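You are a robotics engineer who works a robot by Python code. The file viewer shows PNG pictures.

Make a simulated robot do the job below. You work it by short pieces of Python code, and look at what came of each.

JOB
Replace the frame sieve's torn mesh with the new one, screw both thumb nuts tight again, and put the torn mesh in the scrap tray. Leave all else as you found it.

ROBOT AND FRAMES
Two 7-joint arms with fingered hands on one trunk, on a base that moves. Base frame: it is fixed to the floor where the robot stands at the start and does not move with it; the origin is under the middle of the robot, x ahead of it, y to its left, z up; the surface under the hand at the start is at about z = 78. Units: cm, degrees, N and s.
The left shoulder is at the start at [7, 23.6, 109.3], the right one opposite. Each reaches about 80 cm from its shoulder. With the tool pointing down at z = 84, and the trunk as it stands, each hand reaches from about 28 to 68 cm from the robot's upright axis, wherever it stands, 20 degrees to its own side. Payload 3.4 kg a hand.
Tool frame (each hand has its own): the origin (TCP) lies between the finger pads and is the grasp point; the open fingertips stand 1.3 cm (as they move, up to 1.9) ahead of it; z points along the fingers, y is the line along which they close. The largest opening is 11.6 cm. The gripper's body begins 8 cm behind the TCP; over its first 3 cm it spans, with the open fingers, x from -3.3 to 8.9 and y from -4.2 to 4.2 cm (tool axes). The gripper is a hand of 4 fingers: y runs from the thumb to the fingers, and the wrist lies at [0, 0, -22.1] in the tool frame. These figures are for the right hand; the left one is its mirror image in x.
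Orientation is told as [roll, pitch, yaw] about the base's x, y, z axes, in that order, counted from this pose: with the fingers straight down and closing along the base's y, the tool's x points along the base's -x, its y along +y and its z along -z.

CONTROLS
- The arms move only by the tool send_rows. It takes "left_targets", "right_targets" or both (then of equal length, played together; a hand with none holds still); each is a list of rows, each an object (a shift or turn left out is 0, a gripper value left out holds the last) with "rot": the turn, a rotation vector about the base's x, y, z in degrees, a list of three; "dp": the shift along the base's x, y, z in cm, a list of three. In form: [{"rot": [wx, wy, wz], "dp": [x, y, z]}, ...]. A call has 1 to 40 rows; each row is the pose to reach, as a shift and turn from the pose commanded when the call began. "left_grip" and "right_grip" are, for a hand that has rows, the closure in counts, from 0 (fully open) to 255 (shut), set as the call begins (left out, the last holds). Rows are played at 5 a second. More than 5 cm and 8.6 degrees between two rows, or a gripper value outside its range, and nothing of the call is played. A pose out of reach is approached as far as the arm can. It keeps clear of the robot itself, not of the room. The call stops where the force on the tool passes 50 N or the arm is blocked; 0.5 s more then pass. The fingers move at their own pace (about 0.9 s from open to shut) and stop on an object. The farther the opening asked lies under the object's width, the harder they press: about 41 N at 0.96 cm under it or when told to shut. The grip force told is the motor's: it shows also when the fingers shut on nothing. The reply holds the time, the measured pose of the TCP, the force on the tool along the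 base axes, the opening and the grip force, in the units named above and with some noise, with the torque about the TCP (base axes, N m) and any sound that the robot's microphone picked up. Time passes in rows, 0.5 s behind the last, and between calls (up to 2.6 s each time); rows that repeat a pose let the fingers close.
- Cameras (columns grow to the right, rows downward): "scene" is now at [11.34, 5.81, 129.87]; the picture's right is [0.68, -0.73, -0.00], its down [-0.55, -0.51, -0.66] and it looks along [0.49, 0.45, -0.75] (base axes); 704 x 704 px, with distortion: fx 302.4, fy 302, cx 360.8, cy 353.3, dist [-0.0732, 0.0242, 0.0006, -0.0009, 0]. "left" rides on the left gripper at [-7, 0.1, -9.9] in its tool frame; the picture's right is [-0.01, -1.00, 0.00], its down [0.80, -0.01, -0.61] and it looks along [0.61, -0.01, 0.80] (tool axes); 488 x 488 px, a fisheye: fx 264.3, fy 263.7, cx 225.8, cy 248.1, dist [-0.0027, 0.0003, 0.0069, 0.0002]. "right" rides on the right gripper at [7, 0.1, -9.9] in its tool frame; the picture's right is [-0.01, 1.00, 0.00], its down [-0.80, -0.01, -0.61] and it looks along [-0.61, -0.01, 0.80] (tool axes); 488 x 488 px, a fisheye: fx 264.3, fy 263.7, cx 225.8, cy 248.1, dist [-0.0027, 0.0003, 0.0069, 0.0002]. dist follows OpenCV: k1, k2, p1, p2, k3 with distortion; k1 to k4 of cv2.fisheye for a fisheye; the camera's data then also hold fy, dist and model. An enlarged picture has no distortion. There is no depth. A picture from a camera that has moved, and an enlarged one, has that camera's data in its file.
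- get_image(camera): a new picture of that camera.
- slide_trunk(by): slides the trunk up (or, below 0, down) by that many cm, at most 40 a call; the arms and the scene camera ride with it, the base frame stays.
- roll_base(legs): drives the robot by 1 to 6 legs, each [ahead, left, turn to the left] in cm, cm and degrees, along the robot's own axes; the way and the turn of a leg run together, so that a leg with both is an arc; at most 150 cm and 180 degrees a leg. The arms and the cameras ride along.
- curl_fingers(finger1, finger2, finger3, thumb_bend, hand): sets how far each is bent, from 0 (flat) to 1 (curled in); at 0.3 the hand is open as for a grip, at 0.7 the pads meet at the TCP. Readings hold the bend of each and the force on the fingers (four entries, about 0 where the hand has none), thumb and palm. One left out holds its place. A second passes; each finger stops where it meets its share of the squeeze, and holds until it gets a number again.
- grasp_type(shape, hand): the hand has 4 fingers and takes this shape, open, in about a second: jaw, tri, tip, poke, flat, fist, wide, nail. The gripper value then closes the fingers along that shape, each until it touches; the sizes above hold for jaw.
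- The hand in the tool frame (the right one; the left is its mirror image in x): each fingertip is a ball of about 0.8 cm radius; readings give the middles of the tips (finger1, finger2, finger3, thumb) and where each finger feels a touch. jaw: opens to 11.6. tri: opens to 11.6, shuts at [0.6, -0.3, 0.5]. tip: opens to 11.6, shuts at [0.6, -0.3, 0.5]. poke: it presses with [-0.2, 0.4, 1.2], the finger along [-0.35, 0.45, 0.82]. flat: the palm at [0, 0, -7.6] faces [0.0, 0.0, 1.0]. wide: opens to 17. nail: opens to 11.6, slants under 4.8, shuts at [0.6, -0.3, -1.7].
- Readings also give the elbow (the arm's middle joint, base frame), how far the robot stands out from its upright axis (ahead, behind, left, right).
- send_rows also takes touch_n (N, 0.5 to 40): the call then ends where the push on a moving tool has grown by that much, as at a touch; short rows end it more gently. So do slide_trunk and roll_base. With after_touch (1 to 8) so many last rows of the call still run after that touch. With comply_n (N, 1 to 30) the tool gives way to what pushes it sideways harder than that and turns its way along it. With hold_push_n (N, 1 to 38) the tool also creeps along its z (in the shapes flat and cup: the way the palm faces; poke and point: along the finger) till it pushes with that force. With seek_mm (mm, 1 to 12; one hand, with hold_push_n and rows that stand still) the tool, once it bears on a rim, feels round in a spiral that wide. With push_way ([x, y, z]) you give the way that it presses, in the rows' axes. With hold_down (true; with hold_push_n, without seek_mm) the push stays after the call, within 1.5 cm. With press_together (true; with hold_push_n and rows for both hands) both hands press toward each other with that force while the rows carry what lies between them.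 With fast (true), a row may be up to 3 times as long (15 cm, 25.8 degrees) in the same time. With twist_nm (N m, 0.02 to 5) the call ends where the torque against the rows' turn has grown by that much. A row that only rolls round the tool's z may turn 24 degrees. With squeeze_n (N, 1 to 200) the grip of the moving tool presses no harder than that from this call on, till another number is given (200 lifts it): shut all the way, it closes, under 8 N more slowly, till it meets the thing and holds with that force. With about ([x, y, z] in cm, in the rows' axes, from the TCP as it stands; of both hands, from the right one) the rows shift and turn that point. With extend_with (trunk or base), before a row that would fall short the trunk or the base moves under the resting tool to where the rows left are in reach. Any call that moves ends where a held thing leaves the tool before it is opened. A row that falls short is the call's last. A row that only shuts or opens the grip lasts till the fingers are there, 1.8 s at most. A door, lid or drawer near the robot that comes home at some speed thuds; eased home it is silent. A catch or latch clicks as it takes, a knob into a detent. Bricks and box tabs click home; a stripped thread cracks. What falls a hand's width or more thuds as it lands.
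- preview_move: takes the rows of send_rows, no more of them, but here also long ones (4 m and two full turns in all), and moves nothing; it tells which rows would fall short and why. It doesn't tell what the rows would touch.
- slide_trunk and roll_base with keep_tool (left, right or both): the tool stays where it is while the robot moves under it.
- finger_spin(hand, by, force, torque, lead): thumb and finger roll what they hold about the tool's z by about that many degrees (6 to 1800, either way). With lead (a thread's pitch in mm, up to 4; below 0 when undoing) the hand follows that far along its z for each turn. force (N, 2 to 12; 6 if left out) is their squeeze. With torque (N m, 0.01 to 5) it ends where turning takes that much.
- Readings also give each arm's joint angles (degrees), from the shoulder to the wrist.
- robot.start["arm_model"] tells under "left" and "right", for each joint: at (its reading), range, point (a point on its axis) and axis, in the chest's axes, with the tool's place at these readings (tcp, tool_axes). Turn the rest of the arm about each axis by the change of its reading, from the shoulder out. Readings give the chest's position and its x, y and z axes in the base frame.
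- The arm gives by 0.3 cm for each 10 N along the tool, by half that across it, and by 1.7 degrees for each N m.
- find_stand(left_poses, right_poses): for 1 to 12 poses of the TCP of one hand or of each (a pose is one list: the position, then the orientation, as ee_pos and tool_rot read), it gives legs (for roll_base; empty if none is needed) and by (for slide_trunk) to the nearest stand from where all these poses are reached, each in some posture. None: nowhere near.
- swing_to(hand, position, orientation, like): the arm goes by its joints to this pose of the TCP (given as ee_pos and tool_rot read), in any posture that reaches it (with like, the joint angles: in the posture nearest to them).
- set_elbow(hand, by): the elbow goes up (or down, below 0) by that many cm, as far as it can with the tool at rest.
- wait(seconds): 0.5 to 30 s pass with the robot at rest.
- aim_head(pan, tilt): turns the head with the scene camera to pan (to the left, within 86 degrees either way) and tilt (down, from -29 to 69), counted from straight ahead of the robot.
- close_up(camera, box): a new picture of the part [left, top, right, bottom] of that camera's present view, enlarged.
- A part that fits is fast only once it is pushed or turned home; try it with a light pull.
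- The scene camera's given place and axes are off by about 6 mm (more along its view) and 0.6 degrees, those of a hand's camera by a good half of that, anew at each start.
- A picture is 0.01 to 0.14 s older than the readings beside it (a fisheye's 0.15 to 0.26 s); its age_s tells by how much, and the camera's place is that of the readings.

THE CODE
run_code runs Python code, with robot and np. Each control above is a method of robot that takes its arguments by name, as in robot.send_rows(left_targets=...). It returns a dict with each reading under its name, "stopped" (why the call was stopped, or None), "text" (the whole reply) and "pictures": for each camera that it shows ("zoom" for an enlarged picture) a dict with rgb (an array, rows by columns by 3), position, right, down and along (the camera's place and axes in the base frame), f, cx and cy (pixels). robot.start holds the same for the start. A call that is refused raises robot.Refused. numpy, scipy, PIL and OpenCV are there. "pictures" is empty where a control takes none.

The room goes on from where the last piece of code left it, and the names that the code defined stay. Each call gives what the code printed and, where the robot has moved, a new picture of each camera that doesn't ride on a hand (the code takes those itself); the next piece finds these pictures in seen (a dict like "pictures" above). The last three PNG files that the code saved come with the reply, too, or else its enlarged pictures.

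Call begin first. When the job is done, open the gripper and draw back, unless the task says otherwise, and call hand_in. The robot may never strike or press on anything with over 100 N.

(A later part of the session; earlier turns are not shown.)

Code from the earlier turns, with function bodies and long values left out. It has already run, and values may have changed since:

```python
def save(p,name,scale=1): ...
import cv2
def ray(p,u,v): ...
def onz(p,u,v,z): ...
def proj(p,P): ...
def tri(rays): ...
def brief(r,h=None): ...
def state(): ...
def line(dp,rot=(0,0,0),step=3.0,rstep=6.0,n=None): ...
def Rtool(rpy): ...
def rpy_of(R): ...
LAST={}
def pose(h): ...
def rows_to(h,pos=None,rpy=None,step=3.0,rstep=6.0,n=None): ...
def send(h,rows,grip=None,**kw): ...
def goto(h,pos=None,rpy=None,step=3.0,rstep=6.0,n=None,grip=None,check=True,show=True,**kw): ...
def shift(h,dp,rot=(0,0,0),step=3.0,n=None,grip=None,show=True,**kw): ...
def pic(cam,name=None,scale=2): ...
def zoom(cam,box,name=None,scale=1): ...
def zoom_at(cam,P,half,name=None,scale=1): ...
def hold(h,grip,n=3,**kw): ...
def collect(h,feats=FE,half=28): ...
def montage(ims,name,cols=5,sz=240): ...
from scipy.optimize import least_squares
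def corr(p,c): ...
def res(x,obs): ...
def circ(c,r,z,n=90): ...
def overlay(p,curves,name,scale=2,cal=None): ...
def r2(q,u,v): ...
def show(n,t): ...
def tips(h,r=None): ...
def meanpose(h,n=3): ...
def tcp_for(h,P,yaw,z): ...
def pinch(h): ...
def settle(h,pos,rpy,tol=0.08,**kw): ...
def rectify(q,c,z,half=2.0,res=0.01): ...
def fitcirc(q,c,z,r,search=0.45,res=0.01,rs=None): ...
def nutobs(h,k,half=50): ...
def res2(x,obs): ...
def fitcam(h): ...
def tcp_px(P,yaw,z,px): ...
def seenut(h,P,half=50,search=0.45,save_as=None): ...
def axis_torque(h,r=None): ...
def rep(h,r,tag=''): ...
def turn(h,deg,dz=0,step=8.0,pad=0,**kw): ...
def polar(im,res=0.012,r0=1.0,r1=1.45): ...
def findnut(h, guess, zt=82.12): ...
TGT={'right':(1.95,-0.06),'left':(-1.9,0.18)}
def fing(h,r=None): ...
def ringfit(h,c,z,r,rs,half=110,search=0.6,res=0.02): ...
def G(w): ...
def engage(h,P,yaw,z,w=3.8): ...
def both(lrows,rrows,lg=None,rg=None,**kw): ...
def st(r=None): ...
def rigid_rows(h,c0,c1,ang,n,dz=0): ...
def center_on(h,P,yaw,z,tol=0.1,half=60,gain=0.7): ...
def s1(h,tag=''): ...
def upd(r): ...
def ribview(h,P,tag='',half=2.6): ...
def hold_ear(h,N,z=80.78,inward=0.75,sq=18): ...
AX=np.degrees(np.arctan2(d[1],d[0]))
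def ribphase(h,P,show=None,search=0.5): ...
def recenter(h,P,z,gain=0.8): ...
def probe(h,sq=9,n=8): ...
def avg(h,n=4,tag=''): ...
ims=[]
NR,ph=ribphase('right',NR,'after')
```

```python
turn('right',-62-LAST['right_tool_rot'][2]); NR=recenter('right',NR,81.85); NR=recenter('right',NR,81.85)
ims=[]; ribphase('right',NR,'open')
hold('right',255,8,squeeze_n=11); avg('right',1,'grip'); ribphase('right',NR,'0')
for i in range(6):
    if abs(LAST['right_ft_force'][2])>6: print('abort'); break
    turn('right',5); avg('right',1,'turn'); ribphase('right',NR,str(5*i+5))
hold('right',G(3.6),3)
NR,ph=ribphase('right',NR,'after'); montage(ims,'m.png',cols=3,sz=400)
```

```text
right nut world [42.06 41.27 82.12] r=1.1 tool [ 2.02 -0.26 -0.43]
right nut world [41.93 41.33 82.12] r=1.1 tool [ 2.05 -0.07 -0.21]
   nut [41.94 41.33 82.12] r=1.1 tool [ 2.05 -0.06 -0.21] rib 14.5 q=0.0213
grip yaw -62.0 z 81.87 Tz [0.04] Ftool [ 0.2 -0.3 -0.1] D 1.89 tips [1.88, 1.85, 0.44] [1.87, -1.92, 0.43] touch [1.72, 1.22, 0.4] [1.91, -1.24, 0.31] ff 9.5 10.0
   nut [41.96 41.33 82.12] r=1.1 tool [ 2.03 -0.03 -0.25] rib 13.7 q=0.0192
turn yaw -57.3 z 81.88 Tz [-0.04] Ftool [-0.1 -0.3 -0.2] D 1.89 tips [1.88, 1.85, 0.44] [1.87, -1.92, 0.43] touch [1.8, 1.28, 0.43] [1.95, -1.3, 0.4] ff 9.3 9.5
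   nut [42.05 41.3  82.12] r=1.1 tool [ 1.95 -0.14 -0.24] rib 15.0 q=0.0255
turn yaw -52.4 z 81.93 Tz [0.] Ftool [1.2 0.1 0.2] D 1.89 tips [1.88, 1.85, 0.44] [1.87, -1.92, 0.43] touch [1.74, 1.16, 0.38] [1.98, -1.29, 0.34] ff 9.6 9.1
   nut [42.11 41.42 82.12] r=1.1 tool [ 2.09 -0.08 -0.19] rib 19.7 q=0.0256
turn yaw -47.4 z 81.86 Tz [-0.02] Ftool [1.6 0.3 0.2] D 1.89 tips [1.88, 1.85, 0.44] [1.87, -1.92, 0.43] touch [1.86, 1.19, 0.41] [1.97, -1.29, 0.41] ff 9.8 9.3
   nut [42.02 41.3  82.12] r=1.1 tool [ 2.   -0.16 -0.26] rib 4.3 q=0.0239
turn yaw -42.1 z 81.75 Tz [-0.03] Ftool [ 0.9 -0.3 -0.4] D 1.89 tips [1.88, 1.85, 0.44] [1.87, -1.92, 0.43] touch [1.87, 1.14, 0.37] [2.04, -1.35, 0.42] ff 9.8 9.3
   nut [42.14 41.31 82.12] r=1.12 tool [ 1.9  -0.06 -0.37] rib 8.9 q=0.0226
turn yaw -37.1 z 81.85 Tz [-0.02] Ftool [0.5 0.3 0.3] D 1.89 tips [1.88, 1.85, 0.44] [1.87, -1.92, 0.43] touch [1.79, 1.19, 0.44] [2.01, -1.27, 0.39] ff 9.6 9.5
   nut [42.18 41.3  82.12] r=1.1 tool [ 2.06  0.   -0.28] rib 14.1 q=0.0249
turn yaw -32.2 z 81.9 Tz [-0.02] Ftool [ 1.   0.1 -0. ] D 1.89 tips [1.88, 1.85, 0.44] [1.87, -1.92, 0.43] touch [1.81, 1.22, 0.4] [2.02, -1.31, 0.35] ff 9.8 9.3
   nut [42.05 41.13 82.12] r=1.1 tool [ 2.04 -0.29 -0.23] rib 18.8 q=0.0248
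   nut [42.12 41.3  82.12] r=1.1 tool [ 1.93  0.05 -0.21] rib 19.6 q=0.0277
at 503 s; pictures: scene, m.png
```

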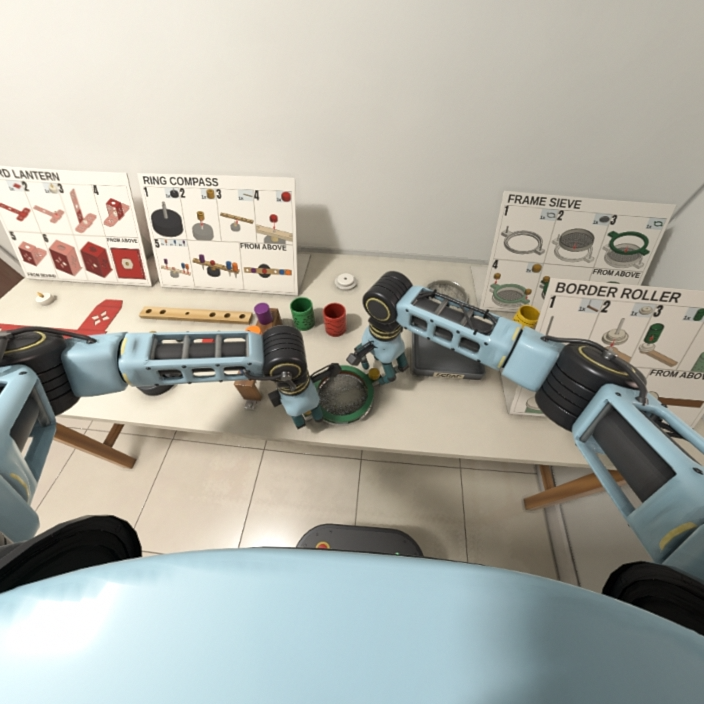

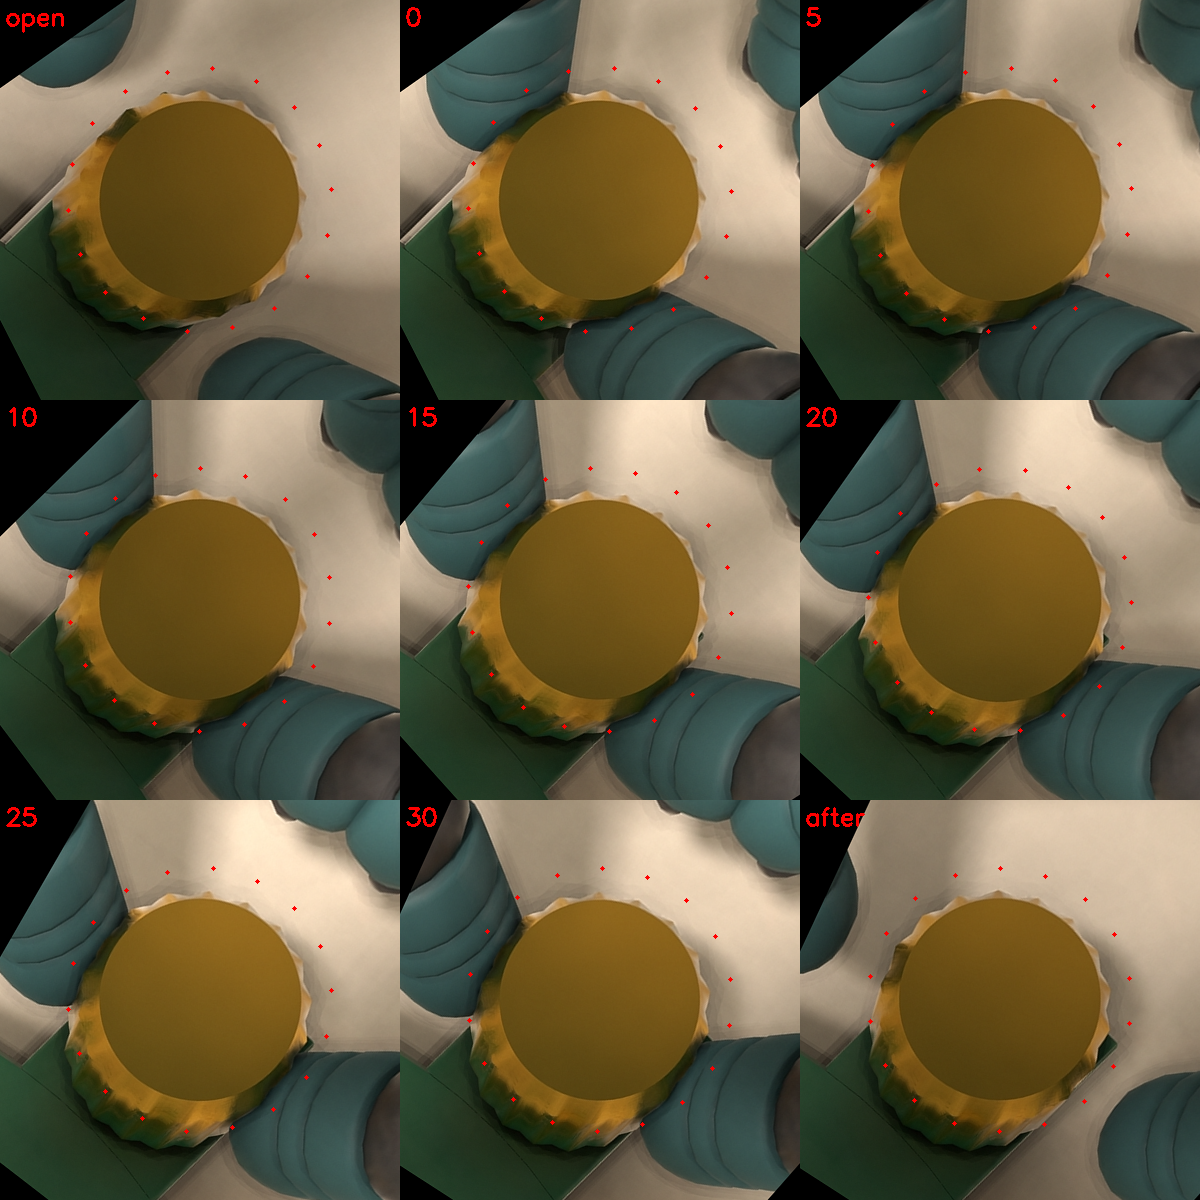

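```python
def yaw(h): return LAST[h+'_tool_rot'][2]
shift('right',[0,0,0.9],step=0.5,show=False)
r=turn('right',(AX-180-90)-yaw('right'),step=8.5); s1('right'); print(LAST['right_joint angles'])
NR=recenter('right',NR,82.6)
r=shift('right',[0,0,-0.7],step=0.06,touch_n=3,show=False); s1('right','touch')
zoom_at('scene',[38,45,86],90,'z1.png')
```

```text
t 506.9 pinch [42.27 41.45 82.37] yaw -135.4 F [0.6, 0.1, 0.0] Tz 0.037 ff [0.1, 0.0] tips [[1.92, 2.63, 0.51], [1.73, -2.64, 0.4]] touch [] 
[52.7, 12.0, -68.5, 82.1, 51.6, -95.2, 116.7]
right nut world [42.09 41.31 82.12] r=1.1 tool [ 1.8  -0.18  0.73]
touch t 510.6 pinch [42.03 41.38 81.8 ] yaw -135.4 F [0.4, 0.2, 1.1] Tz 0.013 ff [0.1, 0.0] tips [[1.92, 2.63, 0.51], [1.73, -2.64, 0.4]] touch [[-1.93, -2.88, 1.35]] stopped in row 11 (right hand): the force on the tool changed by as much as was asked; the commanded pose now lies on the row's line, as far along as the tool got
at 511 s; pictures: scene, z1.png
```

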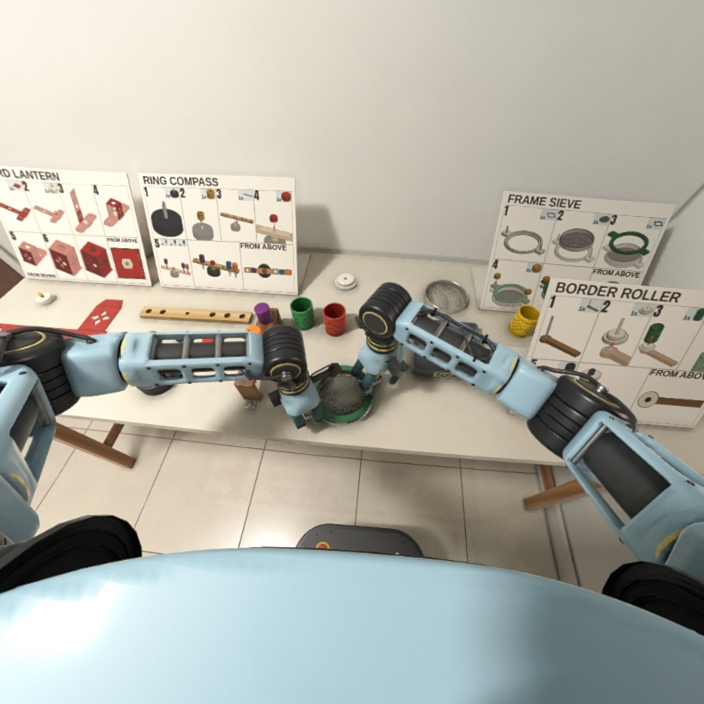

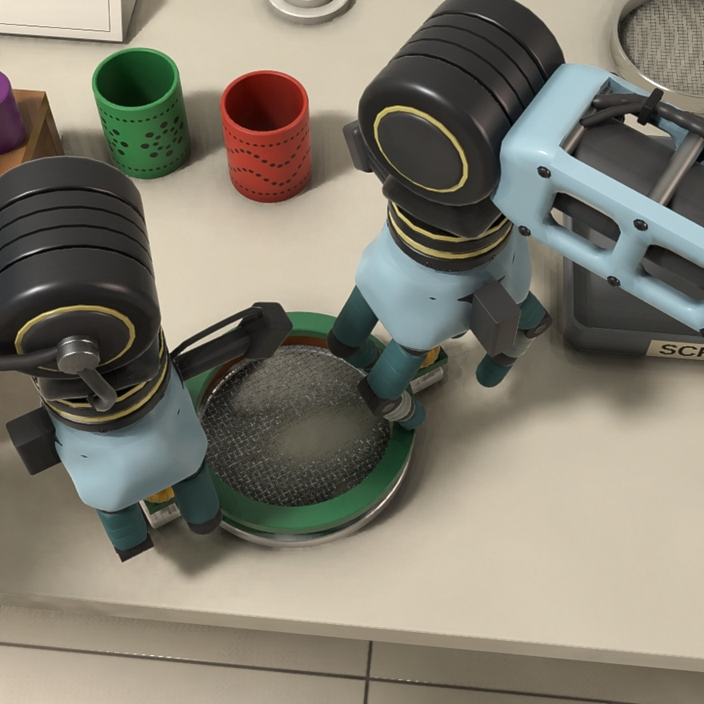

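```python
shift('right',[0,0,0.06],n=1,show=False)
ims=[]; NR,ph=ribphase('right',NR,'before')
hold('right',255,8,squeeze_n=8); avg('right',1,'grip')
for i in range(4):
    r=turn('right',45,dz=0.015,step=7.5,touch_n=8); avg('right',1,'turn'); ribphase('right',NR,str(45*i+45))
    if r['stopped']: print(r['stopped']); break
hold('right',G(3.6),3)
NR,ph=ribphase('right',NR,'after'); montage(ims,'m.png',cols=3,sz=400)
s1('left'); print(LAST['right_joint angles'],LAST['right_elbow'])
zoom_at('scene',[38,45,86],90,'z1.png')
```

```text
nut [42.18 41.25 82.12] r=1.12 tool [1.94 0.16 0.14] rib 19.2 q=0.0211
grip yaw -135.4 z 82.21 Tz [-0.01] Ftool [-0.6  0.3  0.4] D 1.87 tips [1.84, 1.97, 0.36] [1.82, -1.77, 0.4] touch [1.91, 1.24, 0.37] [1.91, -1.34, 0.43] ff 6.8 6.1
turn yaw -90.5 z 82.17 Tz [-0.01] Ftool [-2.3  2.4 -0.1] D 1.68 tips [1.82, 1.74, 0.51] [1.81, -1.61, 0.35] touch [1.87, 1.35, 0.38] [1.93, -1.26, 0.3] ff 6.5 4.3
   nut [42.18 41.47 82.12] r=1.1 tool [2.27 0.   0.05] rib 1.4 q=0.0290
turn yaw -45.2 z 82.25 Tz [-0.] Ftool [-3.1 -0.  -0.7] D 1.56 tips [1.91, 1.5, 0.33] [1.81, -1.61, 0.35] touch [1.95, 1.27, 0.28] [1.92, -1.24, 0.3] ff 5.6 5.5
   nut [41.99 41.18 82.12] r=1.08 tool [ 1.81 -0.03  0.12] rib 5.9 q=0.0288
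turn yaw -0.2 z 82.34 Tz [-0.01] Ftool [-0.1 -1.4 -2.4] D 1.55 tips [1.91, 1.36, 0.3] [1.98, -1.74, 0.39] touch [1.78, 1.09, 0.32] [1.91, -1.43, 0.4] ff 5.2 6.5
   nut [41.83 41.09 82.12] r=1.1 tool [ 2.07 -0.21  0.23] rib 17.9 q=0.0275
turn yaw 44.5 z 82.3 Tz [0.01] Ftool [ 0.3  0.3 -2.2] D 1.47 tips [1.91, 1.36, 0.3] [1.92, -1.57, 0.39] touch [1.8, 1.19, 0.25] [1.9, -1.28, 0.33] ff 6.6 6.1
   nut [42.03 41.07 82.12] r=1.1 tool [ 1.92 -0.24  0.2 ] rib 1.7 q=0.0264
   nut [42.02 41.01 82.12] r=1.1 tool [ 2.03 -0.21  0.15] rib 1.8 q=0.0260
 t 524.1 pinch [31.13 52.1  79.16] yaw -46.4 F [-0.15, 0.27, -1.76] Tz -0.041 ff [13.9, 12.6] tips [[-1.95, 1.22, 0.27], [-1.88, -0.96, 0.29]] touch [[-1.92, 1.27, 0.59], [-1.88, -1.15, 0.64]] 
[68.6, 7.4, -87.8, 68.3, 70.7, -81.7, -62.5] [31.14, 14.68, 109.81]
at 524 s; pictures: scene, m.png, z1.png
```

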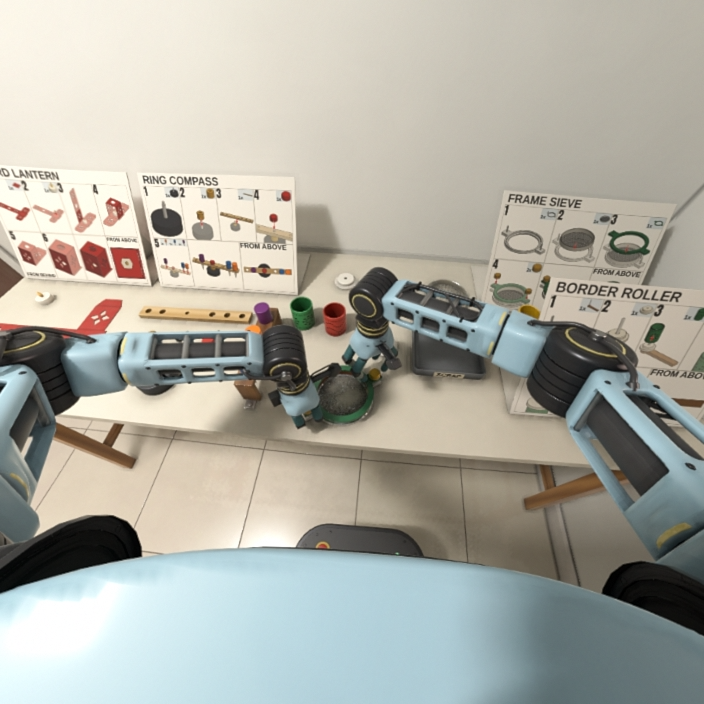

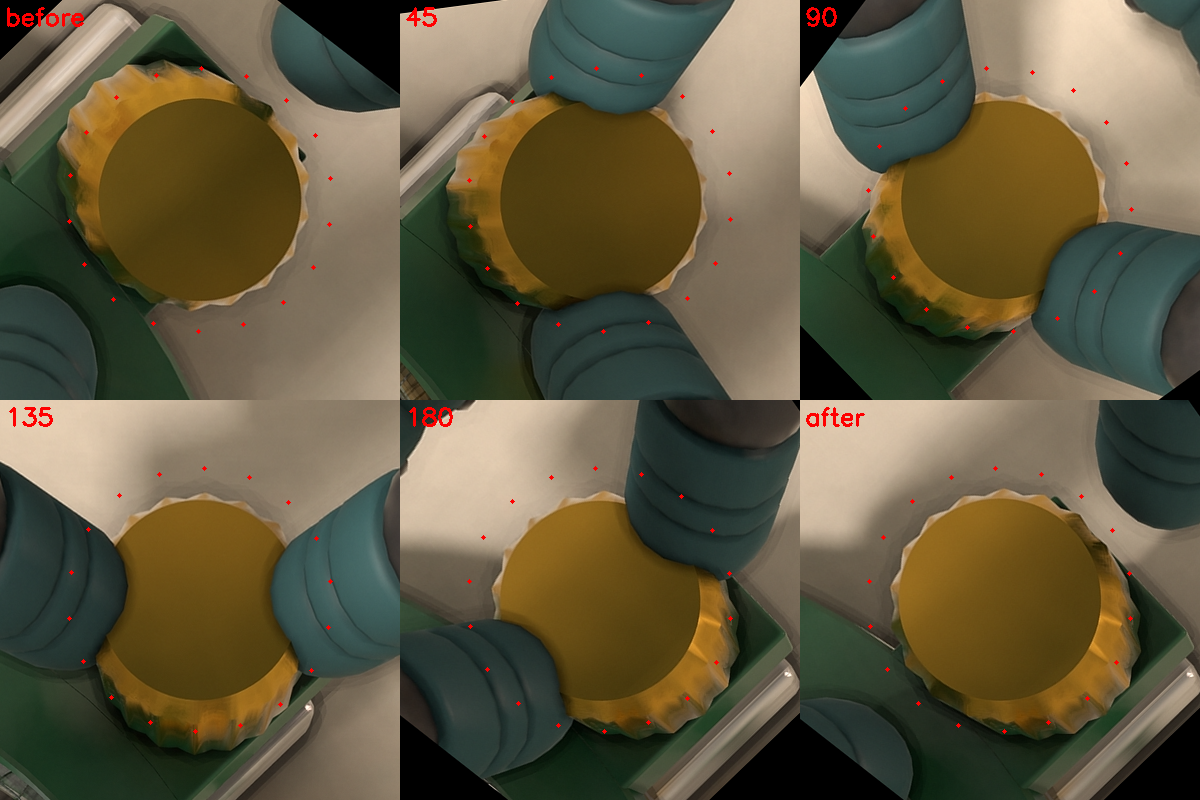

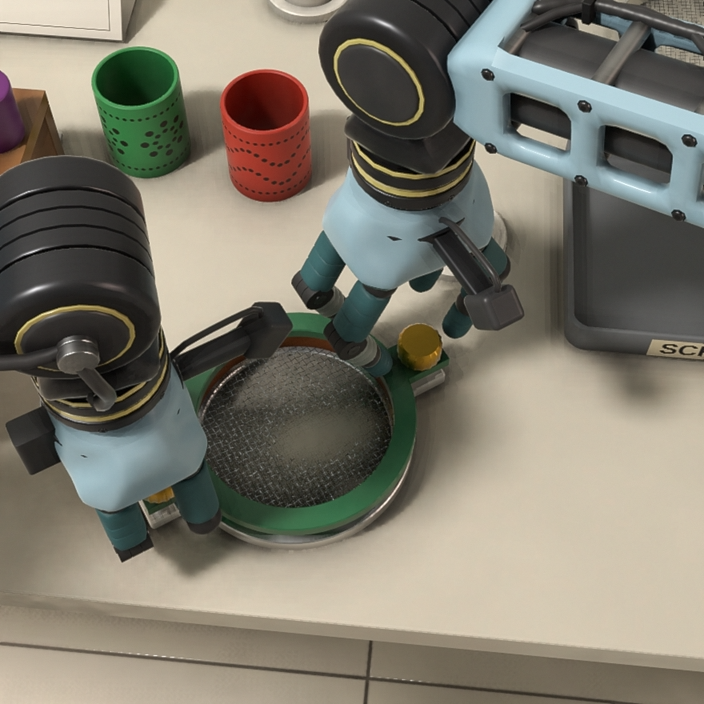

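```python
from scipy.ndimage import map_coordinates, gaussian_filter
RN=1.103
def nut3d(h,P,half=60,search=0.5,tag=None,quiet=False):
    z=zoom_at(h,P,half); q=corr(z,h)
    C,rr,vis=fitcirc(q,P,P[2],1.1,search=search,rs=np.arange(1.0,1.23,0.02))
    # refine with sub-pixel edge points
    im=rectify(q,C,P[2],1.5,0.005).astype(float); f=np.stack([gaussian_filter(im[...,k],1.5) for k in range(3)],2)
    t=np.linspace(0,2*np.pi,180,endpoint=False); rad=np.arange(rr-0.035,rr+0.035,0.002)
    X=299.5+np.outer(rad,np.cos(t))/0.005; Y=299.5+np.outer(rad,np.sin(t))/0.005
    v=np.stack([map_coordinates(f[...,k],[Y,X],order=1) for k in range(3)],2)
    g=np.linalg.norm(np.gradient(v,axis=0),axis=2); i=g.argmax(0); w=g.max(0); ok=(i>1)&(i<len(rad)-2)&(w>np.percentile(w,25))
    px=rad[i]*np.cos(t); py=rad[i]*np.sin(t)
    s=least_squares(lambda c:np.hypot(px[ok]-c[0],py[ok]-c[1])-c[2],[0,0,rr],loss='soft_l1',f_scale=0.005).x
    C=np.array([C[0]-s[1],C[1]-s[0],P[2]]); o=q['position']; C3=o+(C-o)*RN/s[2]
    p,R=pose(h); T=R.T@(C3-p)
    if tag is not None: cv2.putText(vis,tag,(5,25),0,0.8,(255,0,0),2); ims.append(vis)
    if not quiet: print(f'   {h} nut3d {C3.round(2)} r={s[2]:.3f} tool {T.round(2)} n={ok.sum()}')
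    return C3,T
ims=[]
for i in range(2):
    upd(robot.wait(seconds=0.5)); nut3d('right',NR,tag='R'); nut3d('left',[30.85,52.55,82.12],half=75,search=0.6,tag='L')
s1('left'); print(LAST['left_fingertips'])
montage(ims,'m.png',cols=4,sz=300); pic('left','l.png')
```

```text
right nut3d [42.01 40.97 82.22] r=1.114 tool [ 2.07 -0.22  0.05] n=128
   left nut3d [30.56 52.97 82.11] r=1.101 tool [-0.88  0.19 -2.5 ] n=130
   right nut3d [42.01 40.98 82.21] r=1.113 tool [ 2.07 -0.22  0.06] n=127
   left nut3d [30.56 52.97 82.11] r=1.101 tool [-0.88  0.18 -2.5 ] n=130
 t 525.1 pinch [31.13 52.1  79.16] yaw -46.4 F [-0.26, -0.33, -1.56] Tz 0.038 ff [13.9, 12.6] tips [[-1.95, 1.22, 0.27], [-1.88, -0.96, 0.29]] touch [[-1.87, 1.33, 0.63], [-1.9, -1.13, 0.57]] 
[[-1.95, 1.22, 0.27], [1.98, 0.62, 0.61], [1.84, 0.14, 0.21], [-1.88, -0.96, 0.29]]
at 525 s; pictures: scene, m.png, l.png
```

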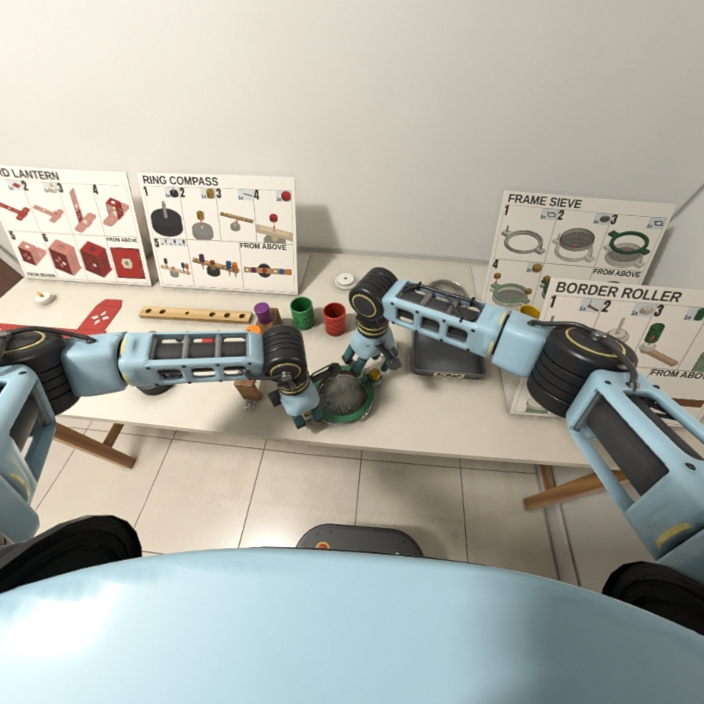

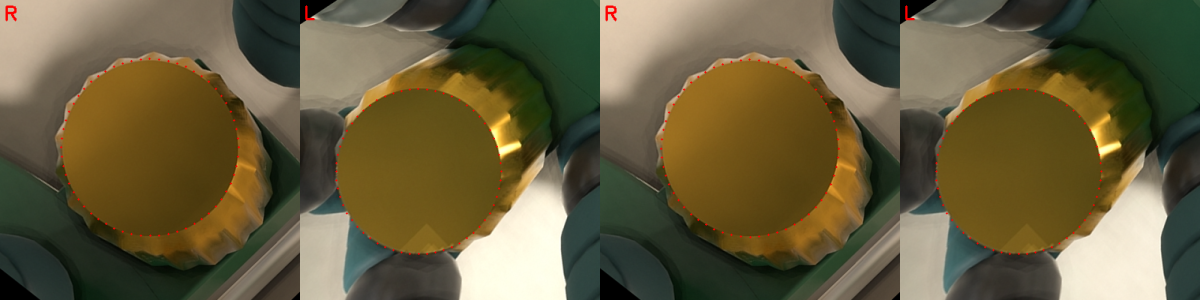

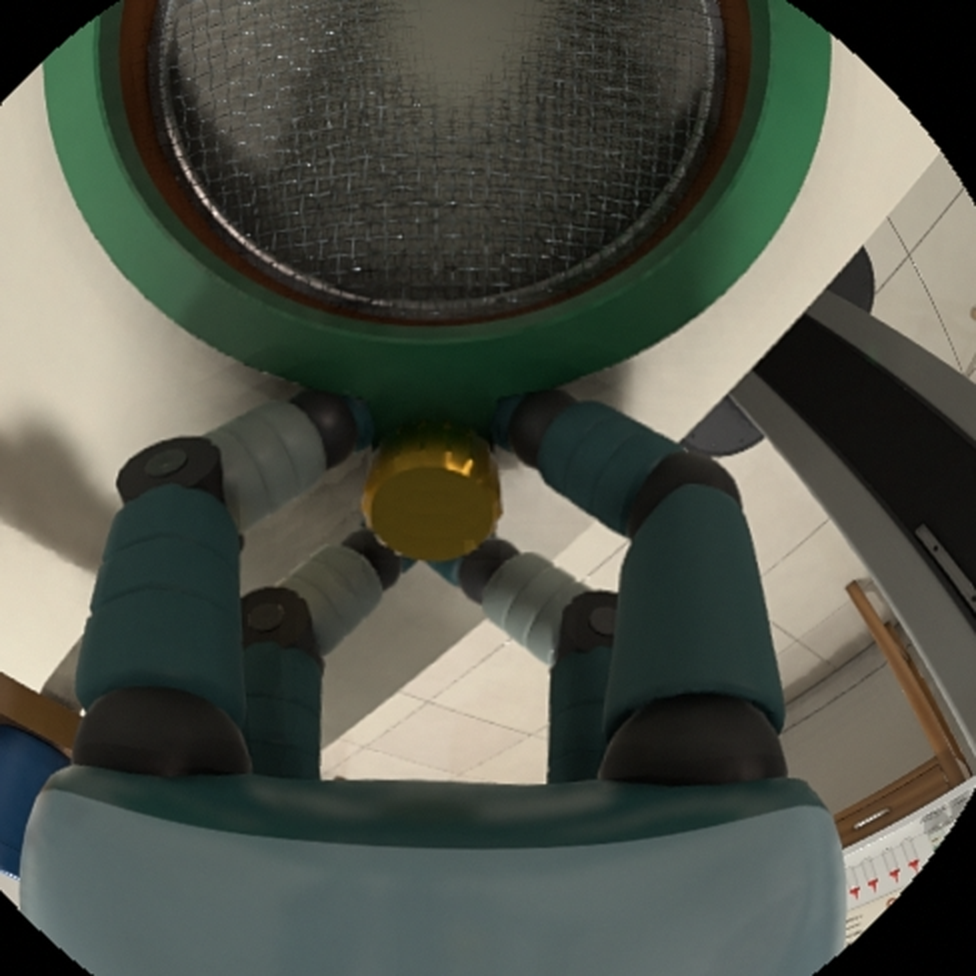

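```python
TGT['right']=(2.03,-0.04)
def center3(h,P,zfun,tol=0.09,iters=3):
    for k in range(iters):
        upd(robot.wait(seconds=0.5))
        C,T=nut3d(h,P,quiet=True); P=C
        e=np.array([T[0]-TGT[h][0],T[1]-TGT[h][1],0]); dp=pose(h)[1]@e; dp[2]=zfun(C[2])-pose(h)[0][2]
        if np.hypot(*e[:2])<tol and abs(dp[2])<0.12: break
        shift(h,dp*(0.85 if k==0 else 0.6),step=0.4,show=False,touch_n=8)
    print(f'   centred {C.round(2)} tool {T.round(2)} iters {k}')
    return C
def fz(h,s=1.0):
    upd(robot.wait(seconds=s)); return LAST[h+'_mean force'][2]
def undo_stroke(h,P,y_start,sweep=180,dz=0.08,pull=True,sq=7):
    turn(h,y_start-unw(h,y_start+sweep/2),step=8.5)
    P=center3(h,P,lambda zt:max(82.27,zt-0.25))
    hold(h,255,8,squeeze_n=sq)
    r=turn(h,sweep,dz=dz,step=7.5,touch_n=9)
    if r['stopped']: print('STOP',r['stopped']); avg(h,1,'stop'); return P,'stop'
    avg(h,1,'end'); f0=LAST[h+'_mean force'][2]
    P=P+[0,0,dz]
    if pull:
        C0,T0=nut3d(h,P,quiet=True)
        shift(h,[0,0,0.25],n=1,show=False); f1=fz(h)
        C1,T1=nut3d(h,P+[0,0,0.1],quiet=True)
        print(f'   pull f {f0:.2f}->{f1:.2f} nut z {C0[2]:.2f}->{C1[2]:.2f} tool z {T0[2]:.2f}->{T1[2]:.2f}')
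        if f1>-0.9 and T1[2]-T0[2]<0.1: return C1,'maybe free'
        shift(h,[0,0,-0.25],n=1,show=False)
    hold(h,G(3.6),3)
    return P,'on'
def unw(h,ref):
    y=yaw(h); return y+360*np.round((ref-y)/360)
NR=np.array([42.05,41.05,82.22])
for k in range(3):
    NR,s=undo_stroke('right',NR,AX-180-90,pull=(k==2))
    print(k,s,LAST['clock'])
    if s!='on': break
ims=[]; nut3d('right',NR,tag='R'); s1('left')
zoom_at('scene',NR,59,'z1.png')
```

```text
centred [41.91 41.23 82.19] tool [ 2.13 -0.01  0.13] iters 2
end yaw 44.4 z 82.29 Tz [-0.01] Ftool [ 0.4 -0.4  0.2] D 1.60 tips [1.89, 1.48, 0.35] [1.93, -1.73, 0.34] touch [1.85, 1.24, 0.39] [1.77, -1.25, 0.27] ff 5.1 5.0
0 on 544.0
   centred [42.08 41.17 82.1 ] tool [ 1.85 -0.08  0.12] iters 2
end yaw 44.5 z 82.18 Tz [-0.] Ftool [-0.2  1.  -1. ] D 1.67 tips [1.89, 1.56, 0.46] [1.93, -1.78, 0.38] touch [2.06, 1.32, 0.51] [1.94, -1.14, 0.41] ff 4.0 2.2
1 on 561.9
   centred [41.82 40.96 82.3 ] tool [ 2.09 -0.1  -0.04] iters 1
end yaw 44.9 z 82.34 Tz [0.01] Ftool [-0.5  2.  -0.3] D 1.65 tips [1.86, 1.61, 0.34] [1.84, -1.69, 0.35] touch [1.96, 1.19, 0.42] [1.88, -1.29, 0.49] ff 6.7 4.8
   pull f 0.30->-2.43 nut z 82.36->82.44 tool z -0.01->0.03
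2 on 580.5
   right nut3d [41.69 40.8  82.27] r=1.091 tool [2.05 0.02 0.13] n=133
 t 580.5 pinch [31.12 52.14 79.26] yaw -46.5 F [0.51, -0.94, -1.82] Tz -0.015 ff [16.0, 14.9] tips [[-1.91, 1.0, 0.3], [-1.84, -1.0, 0.25]] touch [[-1.88, 1.18, 0.42], [-1.89, -1.11, 0.47]]
at 581 s; pictures: scene, z1.png
```

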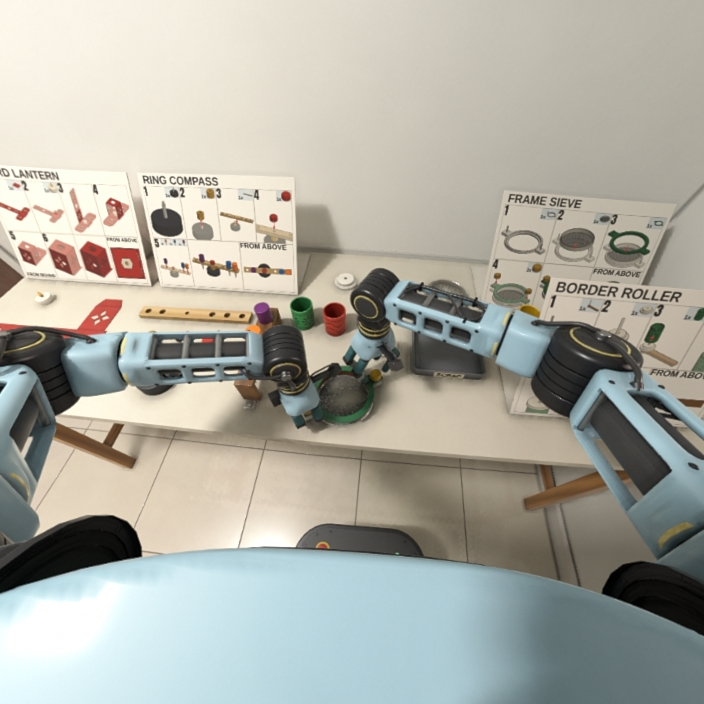

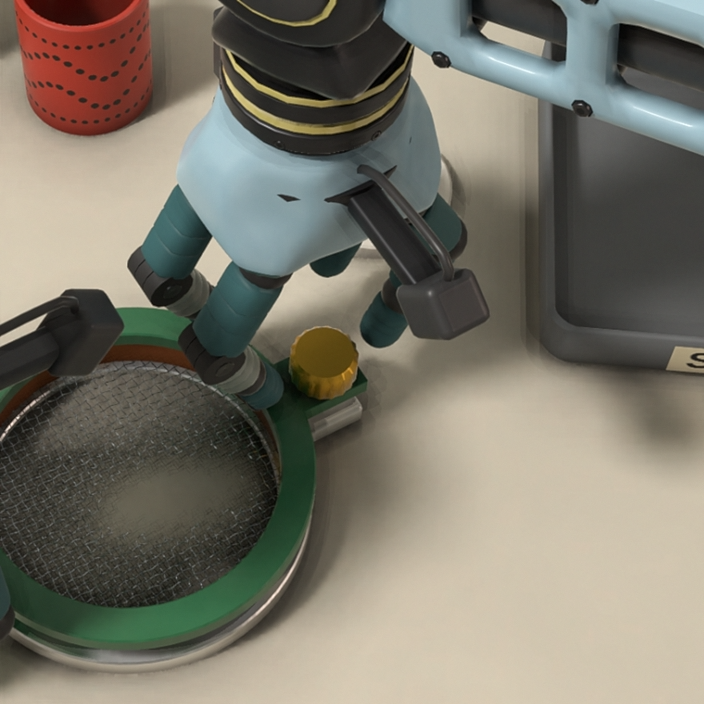

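```python
NR=np.array([41.7,40.8,82.33])
for k in range(4):
    NR,s=undo_stroke('right',NR,AX-180-90,dz=0.06)
    print(k,s,LAST['clock'])
    if s!='on': break
ims=[]; nut3d('right',NR,tag='R'); s1('left')
zoom_at('scene',NR,59,'z1.png')
```

```text
centred [41.86 40.96 82.28] tool [ 2.09 -0.    0.02] iters 0
end yaw 44.5 z 82.39 Tz [-0.02] Ftool [-0.2  1.5  0.7] D 1.86 tips [1.88, 1.74, 0.52] [1.94, -1.98, 0.36] touch [1.94, 1.19, 0.48] [1.86, -1.33, 0.46] ff 7.0 5.8
   pull f -0.67->-2.40 nut z 82.36->82.53 tool z 0.04->-0.01
0 on 598.4
   centred [41.72 40.93 82.43] tool [ 1.86  0.03 -0.27] iters 2
end yaw 44.4 z 82.46 Tz [-0.] Ftool [-0.5 -1.2  0.8] D 1.87 tips [1.91, 1.99, 0.42] [1.89, -1.75, 0.4] touch [1.88, 1.35, 0.39] [1.88, -1.22, 0.37] ff 5.7 6.8
   pull f -0.79->-1.80 nut z 82.47->82.63 tool z -0.01->-0.04
1 on 619.0
   centred [41.75 41.02 82.46] tool [ 2.05 -0.02 -0.11] iters 0
end yaw 44.5 z 82.46 Tz [-0.04] Ftool [-0.4 -2.   0.6] D 1.90 tips [1.92, 1.97, 0.39] [1.89, -1.83, 0.6] touch [1.87, 1.38, 0.37] [1.84, -1.35, 0.48] ff 5.8 8.1
   pull f -0.63->-1.73 nut z 82.45->82.65 tool z 0.01->-0.00
2 on 636.1
   centred [41.69 40.93 82.55] tool [ 2.19 -0.17 -0.29] iters 2
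end yaw 44.6 z 82.15 Tz [-0.02] Ftool [ 0.5  0.2 -0.2] D 1.88 tips [1.92, 1.89, 0.49] [1.86, -1.86, 0.4] touch [1.87, 1.27, 0.38] [1.77, -1.21, 0.4] ff 5.9 5.9
   pull f 0.17->-0.48 nut z 82.57->82.88 tool z -0.41->-0.36
3 maybe free 654.9
   right nut3d [41.65 40.65 82.89] r=1.105 tool [ 1.99 -0.12 -0.37] n=134
 t 654.9 pinch [31.16 52.07 79.34] yaw -46.3 F [-0.41, -0.55, -2.12] Tz 0.013 ff [16.8, 17.9] tips [[-1.91, 1.0, 0.3], [-1.84, -0.9, 0.35]] touch [[-1.79, 1.09, 0.56], [-1.9, -1.17, 0.53]]
at 655 s; pictures: scene, z1.png
```

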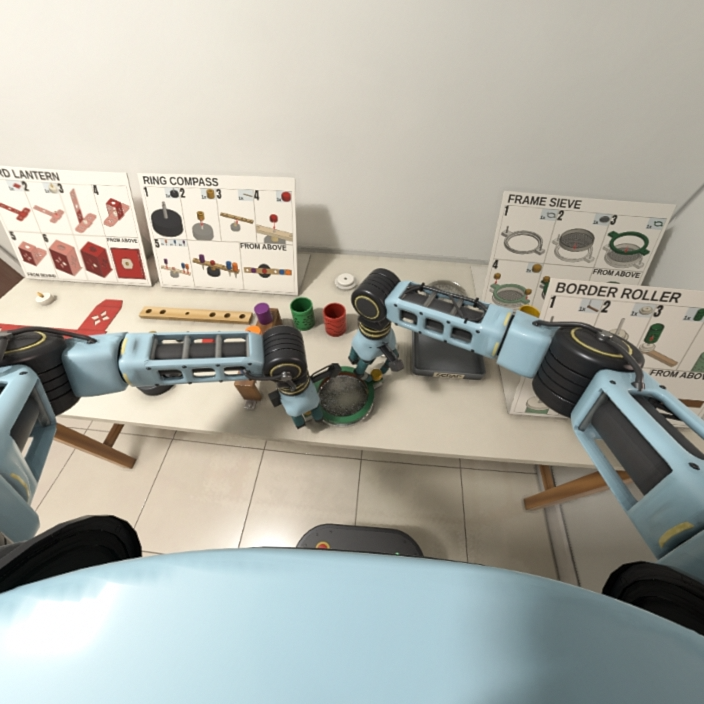

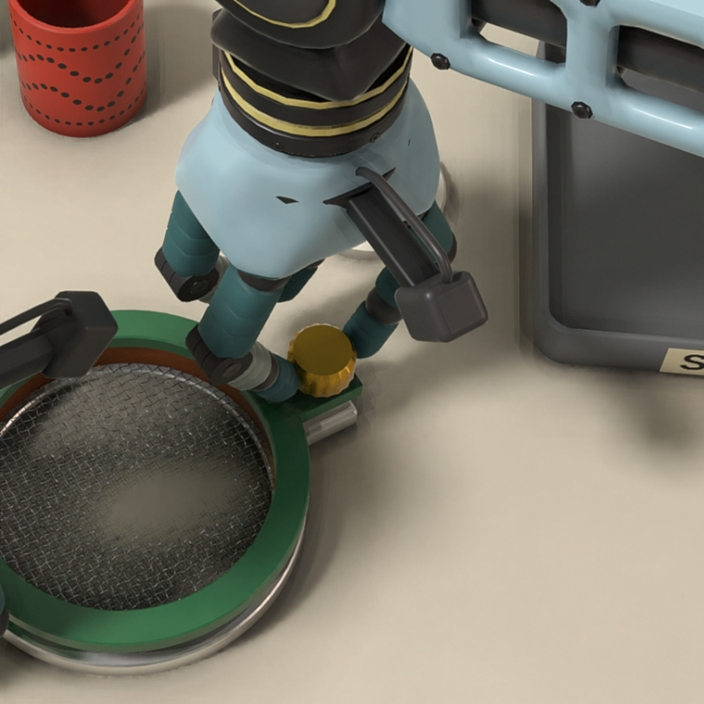

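```python
P=np.array([41.65,40.65,82.89])
for d in [0.3,0.5,1.0]:
    shift('right',[0,0,d],step=0.3,show=False); f=fz('right'); P=P+[0,0,d]; P,T=nut3d('right',P); print(f)
    if f<-1.3: print('attached'); break
avg('right',1)
zoom_at('scene',P,40,'z1.png'); zoom_at('right',P,90,'o0.png',2)
```

```text
right nut3d [41.55 40.6  83.08] r=1.091 tool [ 2.09 -0.03 -0.37] n=135
-0.25
   right nut3d [41.45 40.7  83.56] r=1.100 tool [ 2.02  0.04 -0.32] n=134
-0.49
   right nut3d [41.46 40.79 84.52] r=1.099 tool [ 2.16  0.1  -0.41] n=135
-0.52
 yaw 44.6 z 84.1 Tz [-0.05] Ftool [-0.2 -0.2  0.3] D 1.83 tips [1.95, 1.81, 0.33] [1.86, -1.86, 0.4] touch [1.9, 1.29, 0.44] [1.79, -1.28, 0.43] ff 6.1 6.2
at 662 s; pictures: scene, z1.png, o0.png
```

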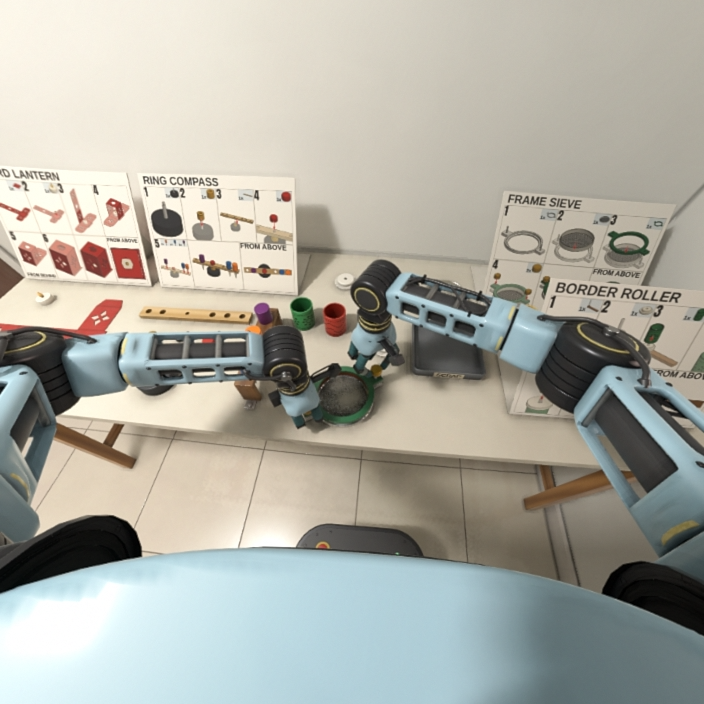

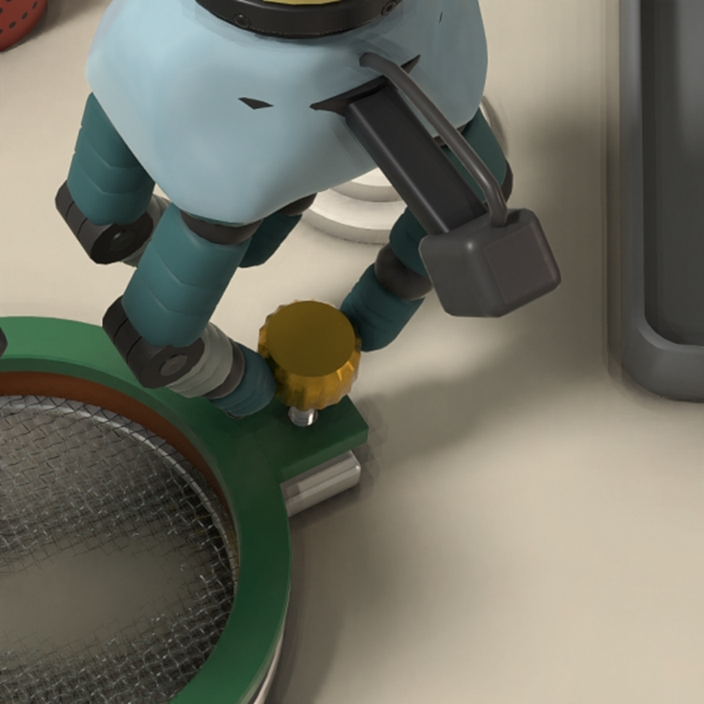

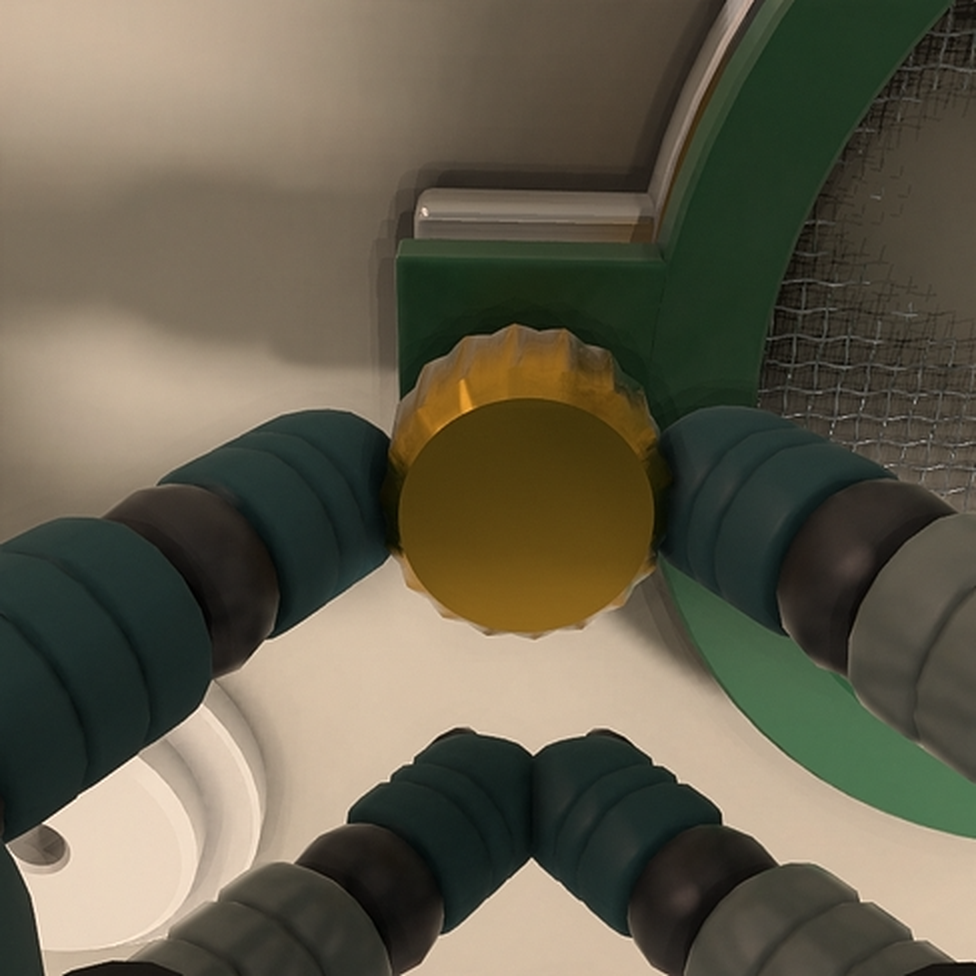

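```python
shift('right',[0,0,1.5],step=0.8,show=False)
goto('right',tcp_for('right',[34,32.5],44.6,85.5),[0,0,44.6],step=1.2)
goto('right',tcp_for('right',[34,32.5],44.6,80.2),[0,0,44.6],step=1.0)
r=shift('right',[0,0,-1.2],step=0.1,touch_n=3); avg('right',1)
shift('right',[0,0,0.08],n=1,show=False)
hold('right',G(3.4),4)
shift('right',[0,0,3],step=0.7,show=False)
upd(robot.wait(seconds=0.5)); ims=[]
NUT1,T=nut3d('right',np.array([34,32.5,79.35]),search=0.7,tag='nut1')
zoom_at('right',NUT1,90,'o0.png',2); zoom_at('scene',[38,40,80],70,'z1.png')
```

```text
stopped=None t=665.2
right: pos=[35.46, 33.66, 85.6] rot=[0.0, -0.1, 44.5] F=[-0.3, -0.9, -1.5] T=[0.01, 0.03, 0.02] w=1.31 gf=7.5 ff=[5.4, 0.0, 0.1, 0.0, 5.4, 0.0] J=[68.7, 31.5, -88.9, 108.2, 69.4, -85.9, -47.2]
stopped=None t=667.0
right: pos=[35.38, 33.86, 80.34] rot=[0.0, -0.1, 44.5] F=[0.6, 0.0, -0.2] T=[0.02, 0.02, -0.01] w=1.31 gf=7.1 ff=[5.4, 0.1, 0.0, 0.1, 5.4, 0.1] J=[64.9, 29.3, -93.2, 102.6, 64.8, -80.0, -48.4]
stopped=stopped in row 11 (right hand): the force on the tool changed by as much as was asked; the commanded pose now lies on the row's line, as far along as the tool got t=669.7
right: pos=[35.26, 33.79, 79.43] rot=[0.0, -0.1, 44.5] F=[0.3, 0.9, -0.8] T=[0.0, -0.01, 0.02] w=1.33 gf=7.3 ff=[5.6, 0.1, 0.1, 0.0, 5.7, 0.0] J=[64.0, 29.0, -93.6, 101.5, 64.0, -79.0, -48.7]
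 yaw 44.5 z 79.43 Tz [0.01] Ftool [ 0.2 -0.1  0.6] D 1.60 tips [1.84, 1.56, 0.35] [1.82, -1.65, 0.33] touch [1.89, 1.14, 0.42] [1.91, -1.26, 0.38] ff 5.5 5.7
   right nut3d [33.88 32.36 79.3 ] r=1.099 tool [ 2.   -0.1   3.14] n=133
at 675 s; pictures: scene, o0.png, z1.png
```

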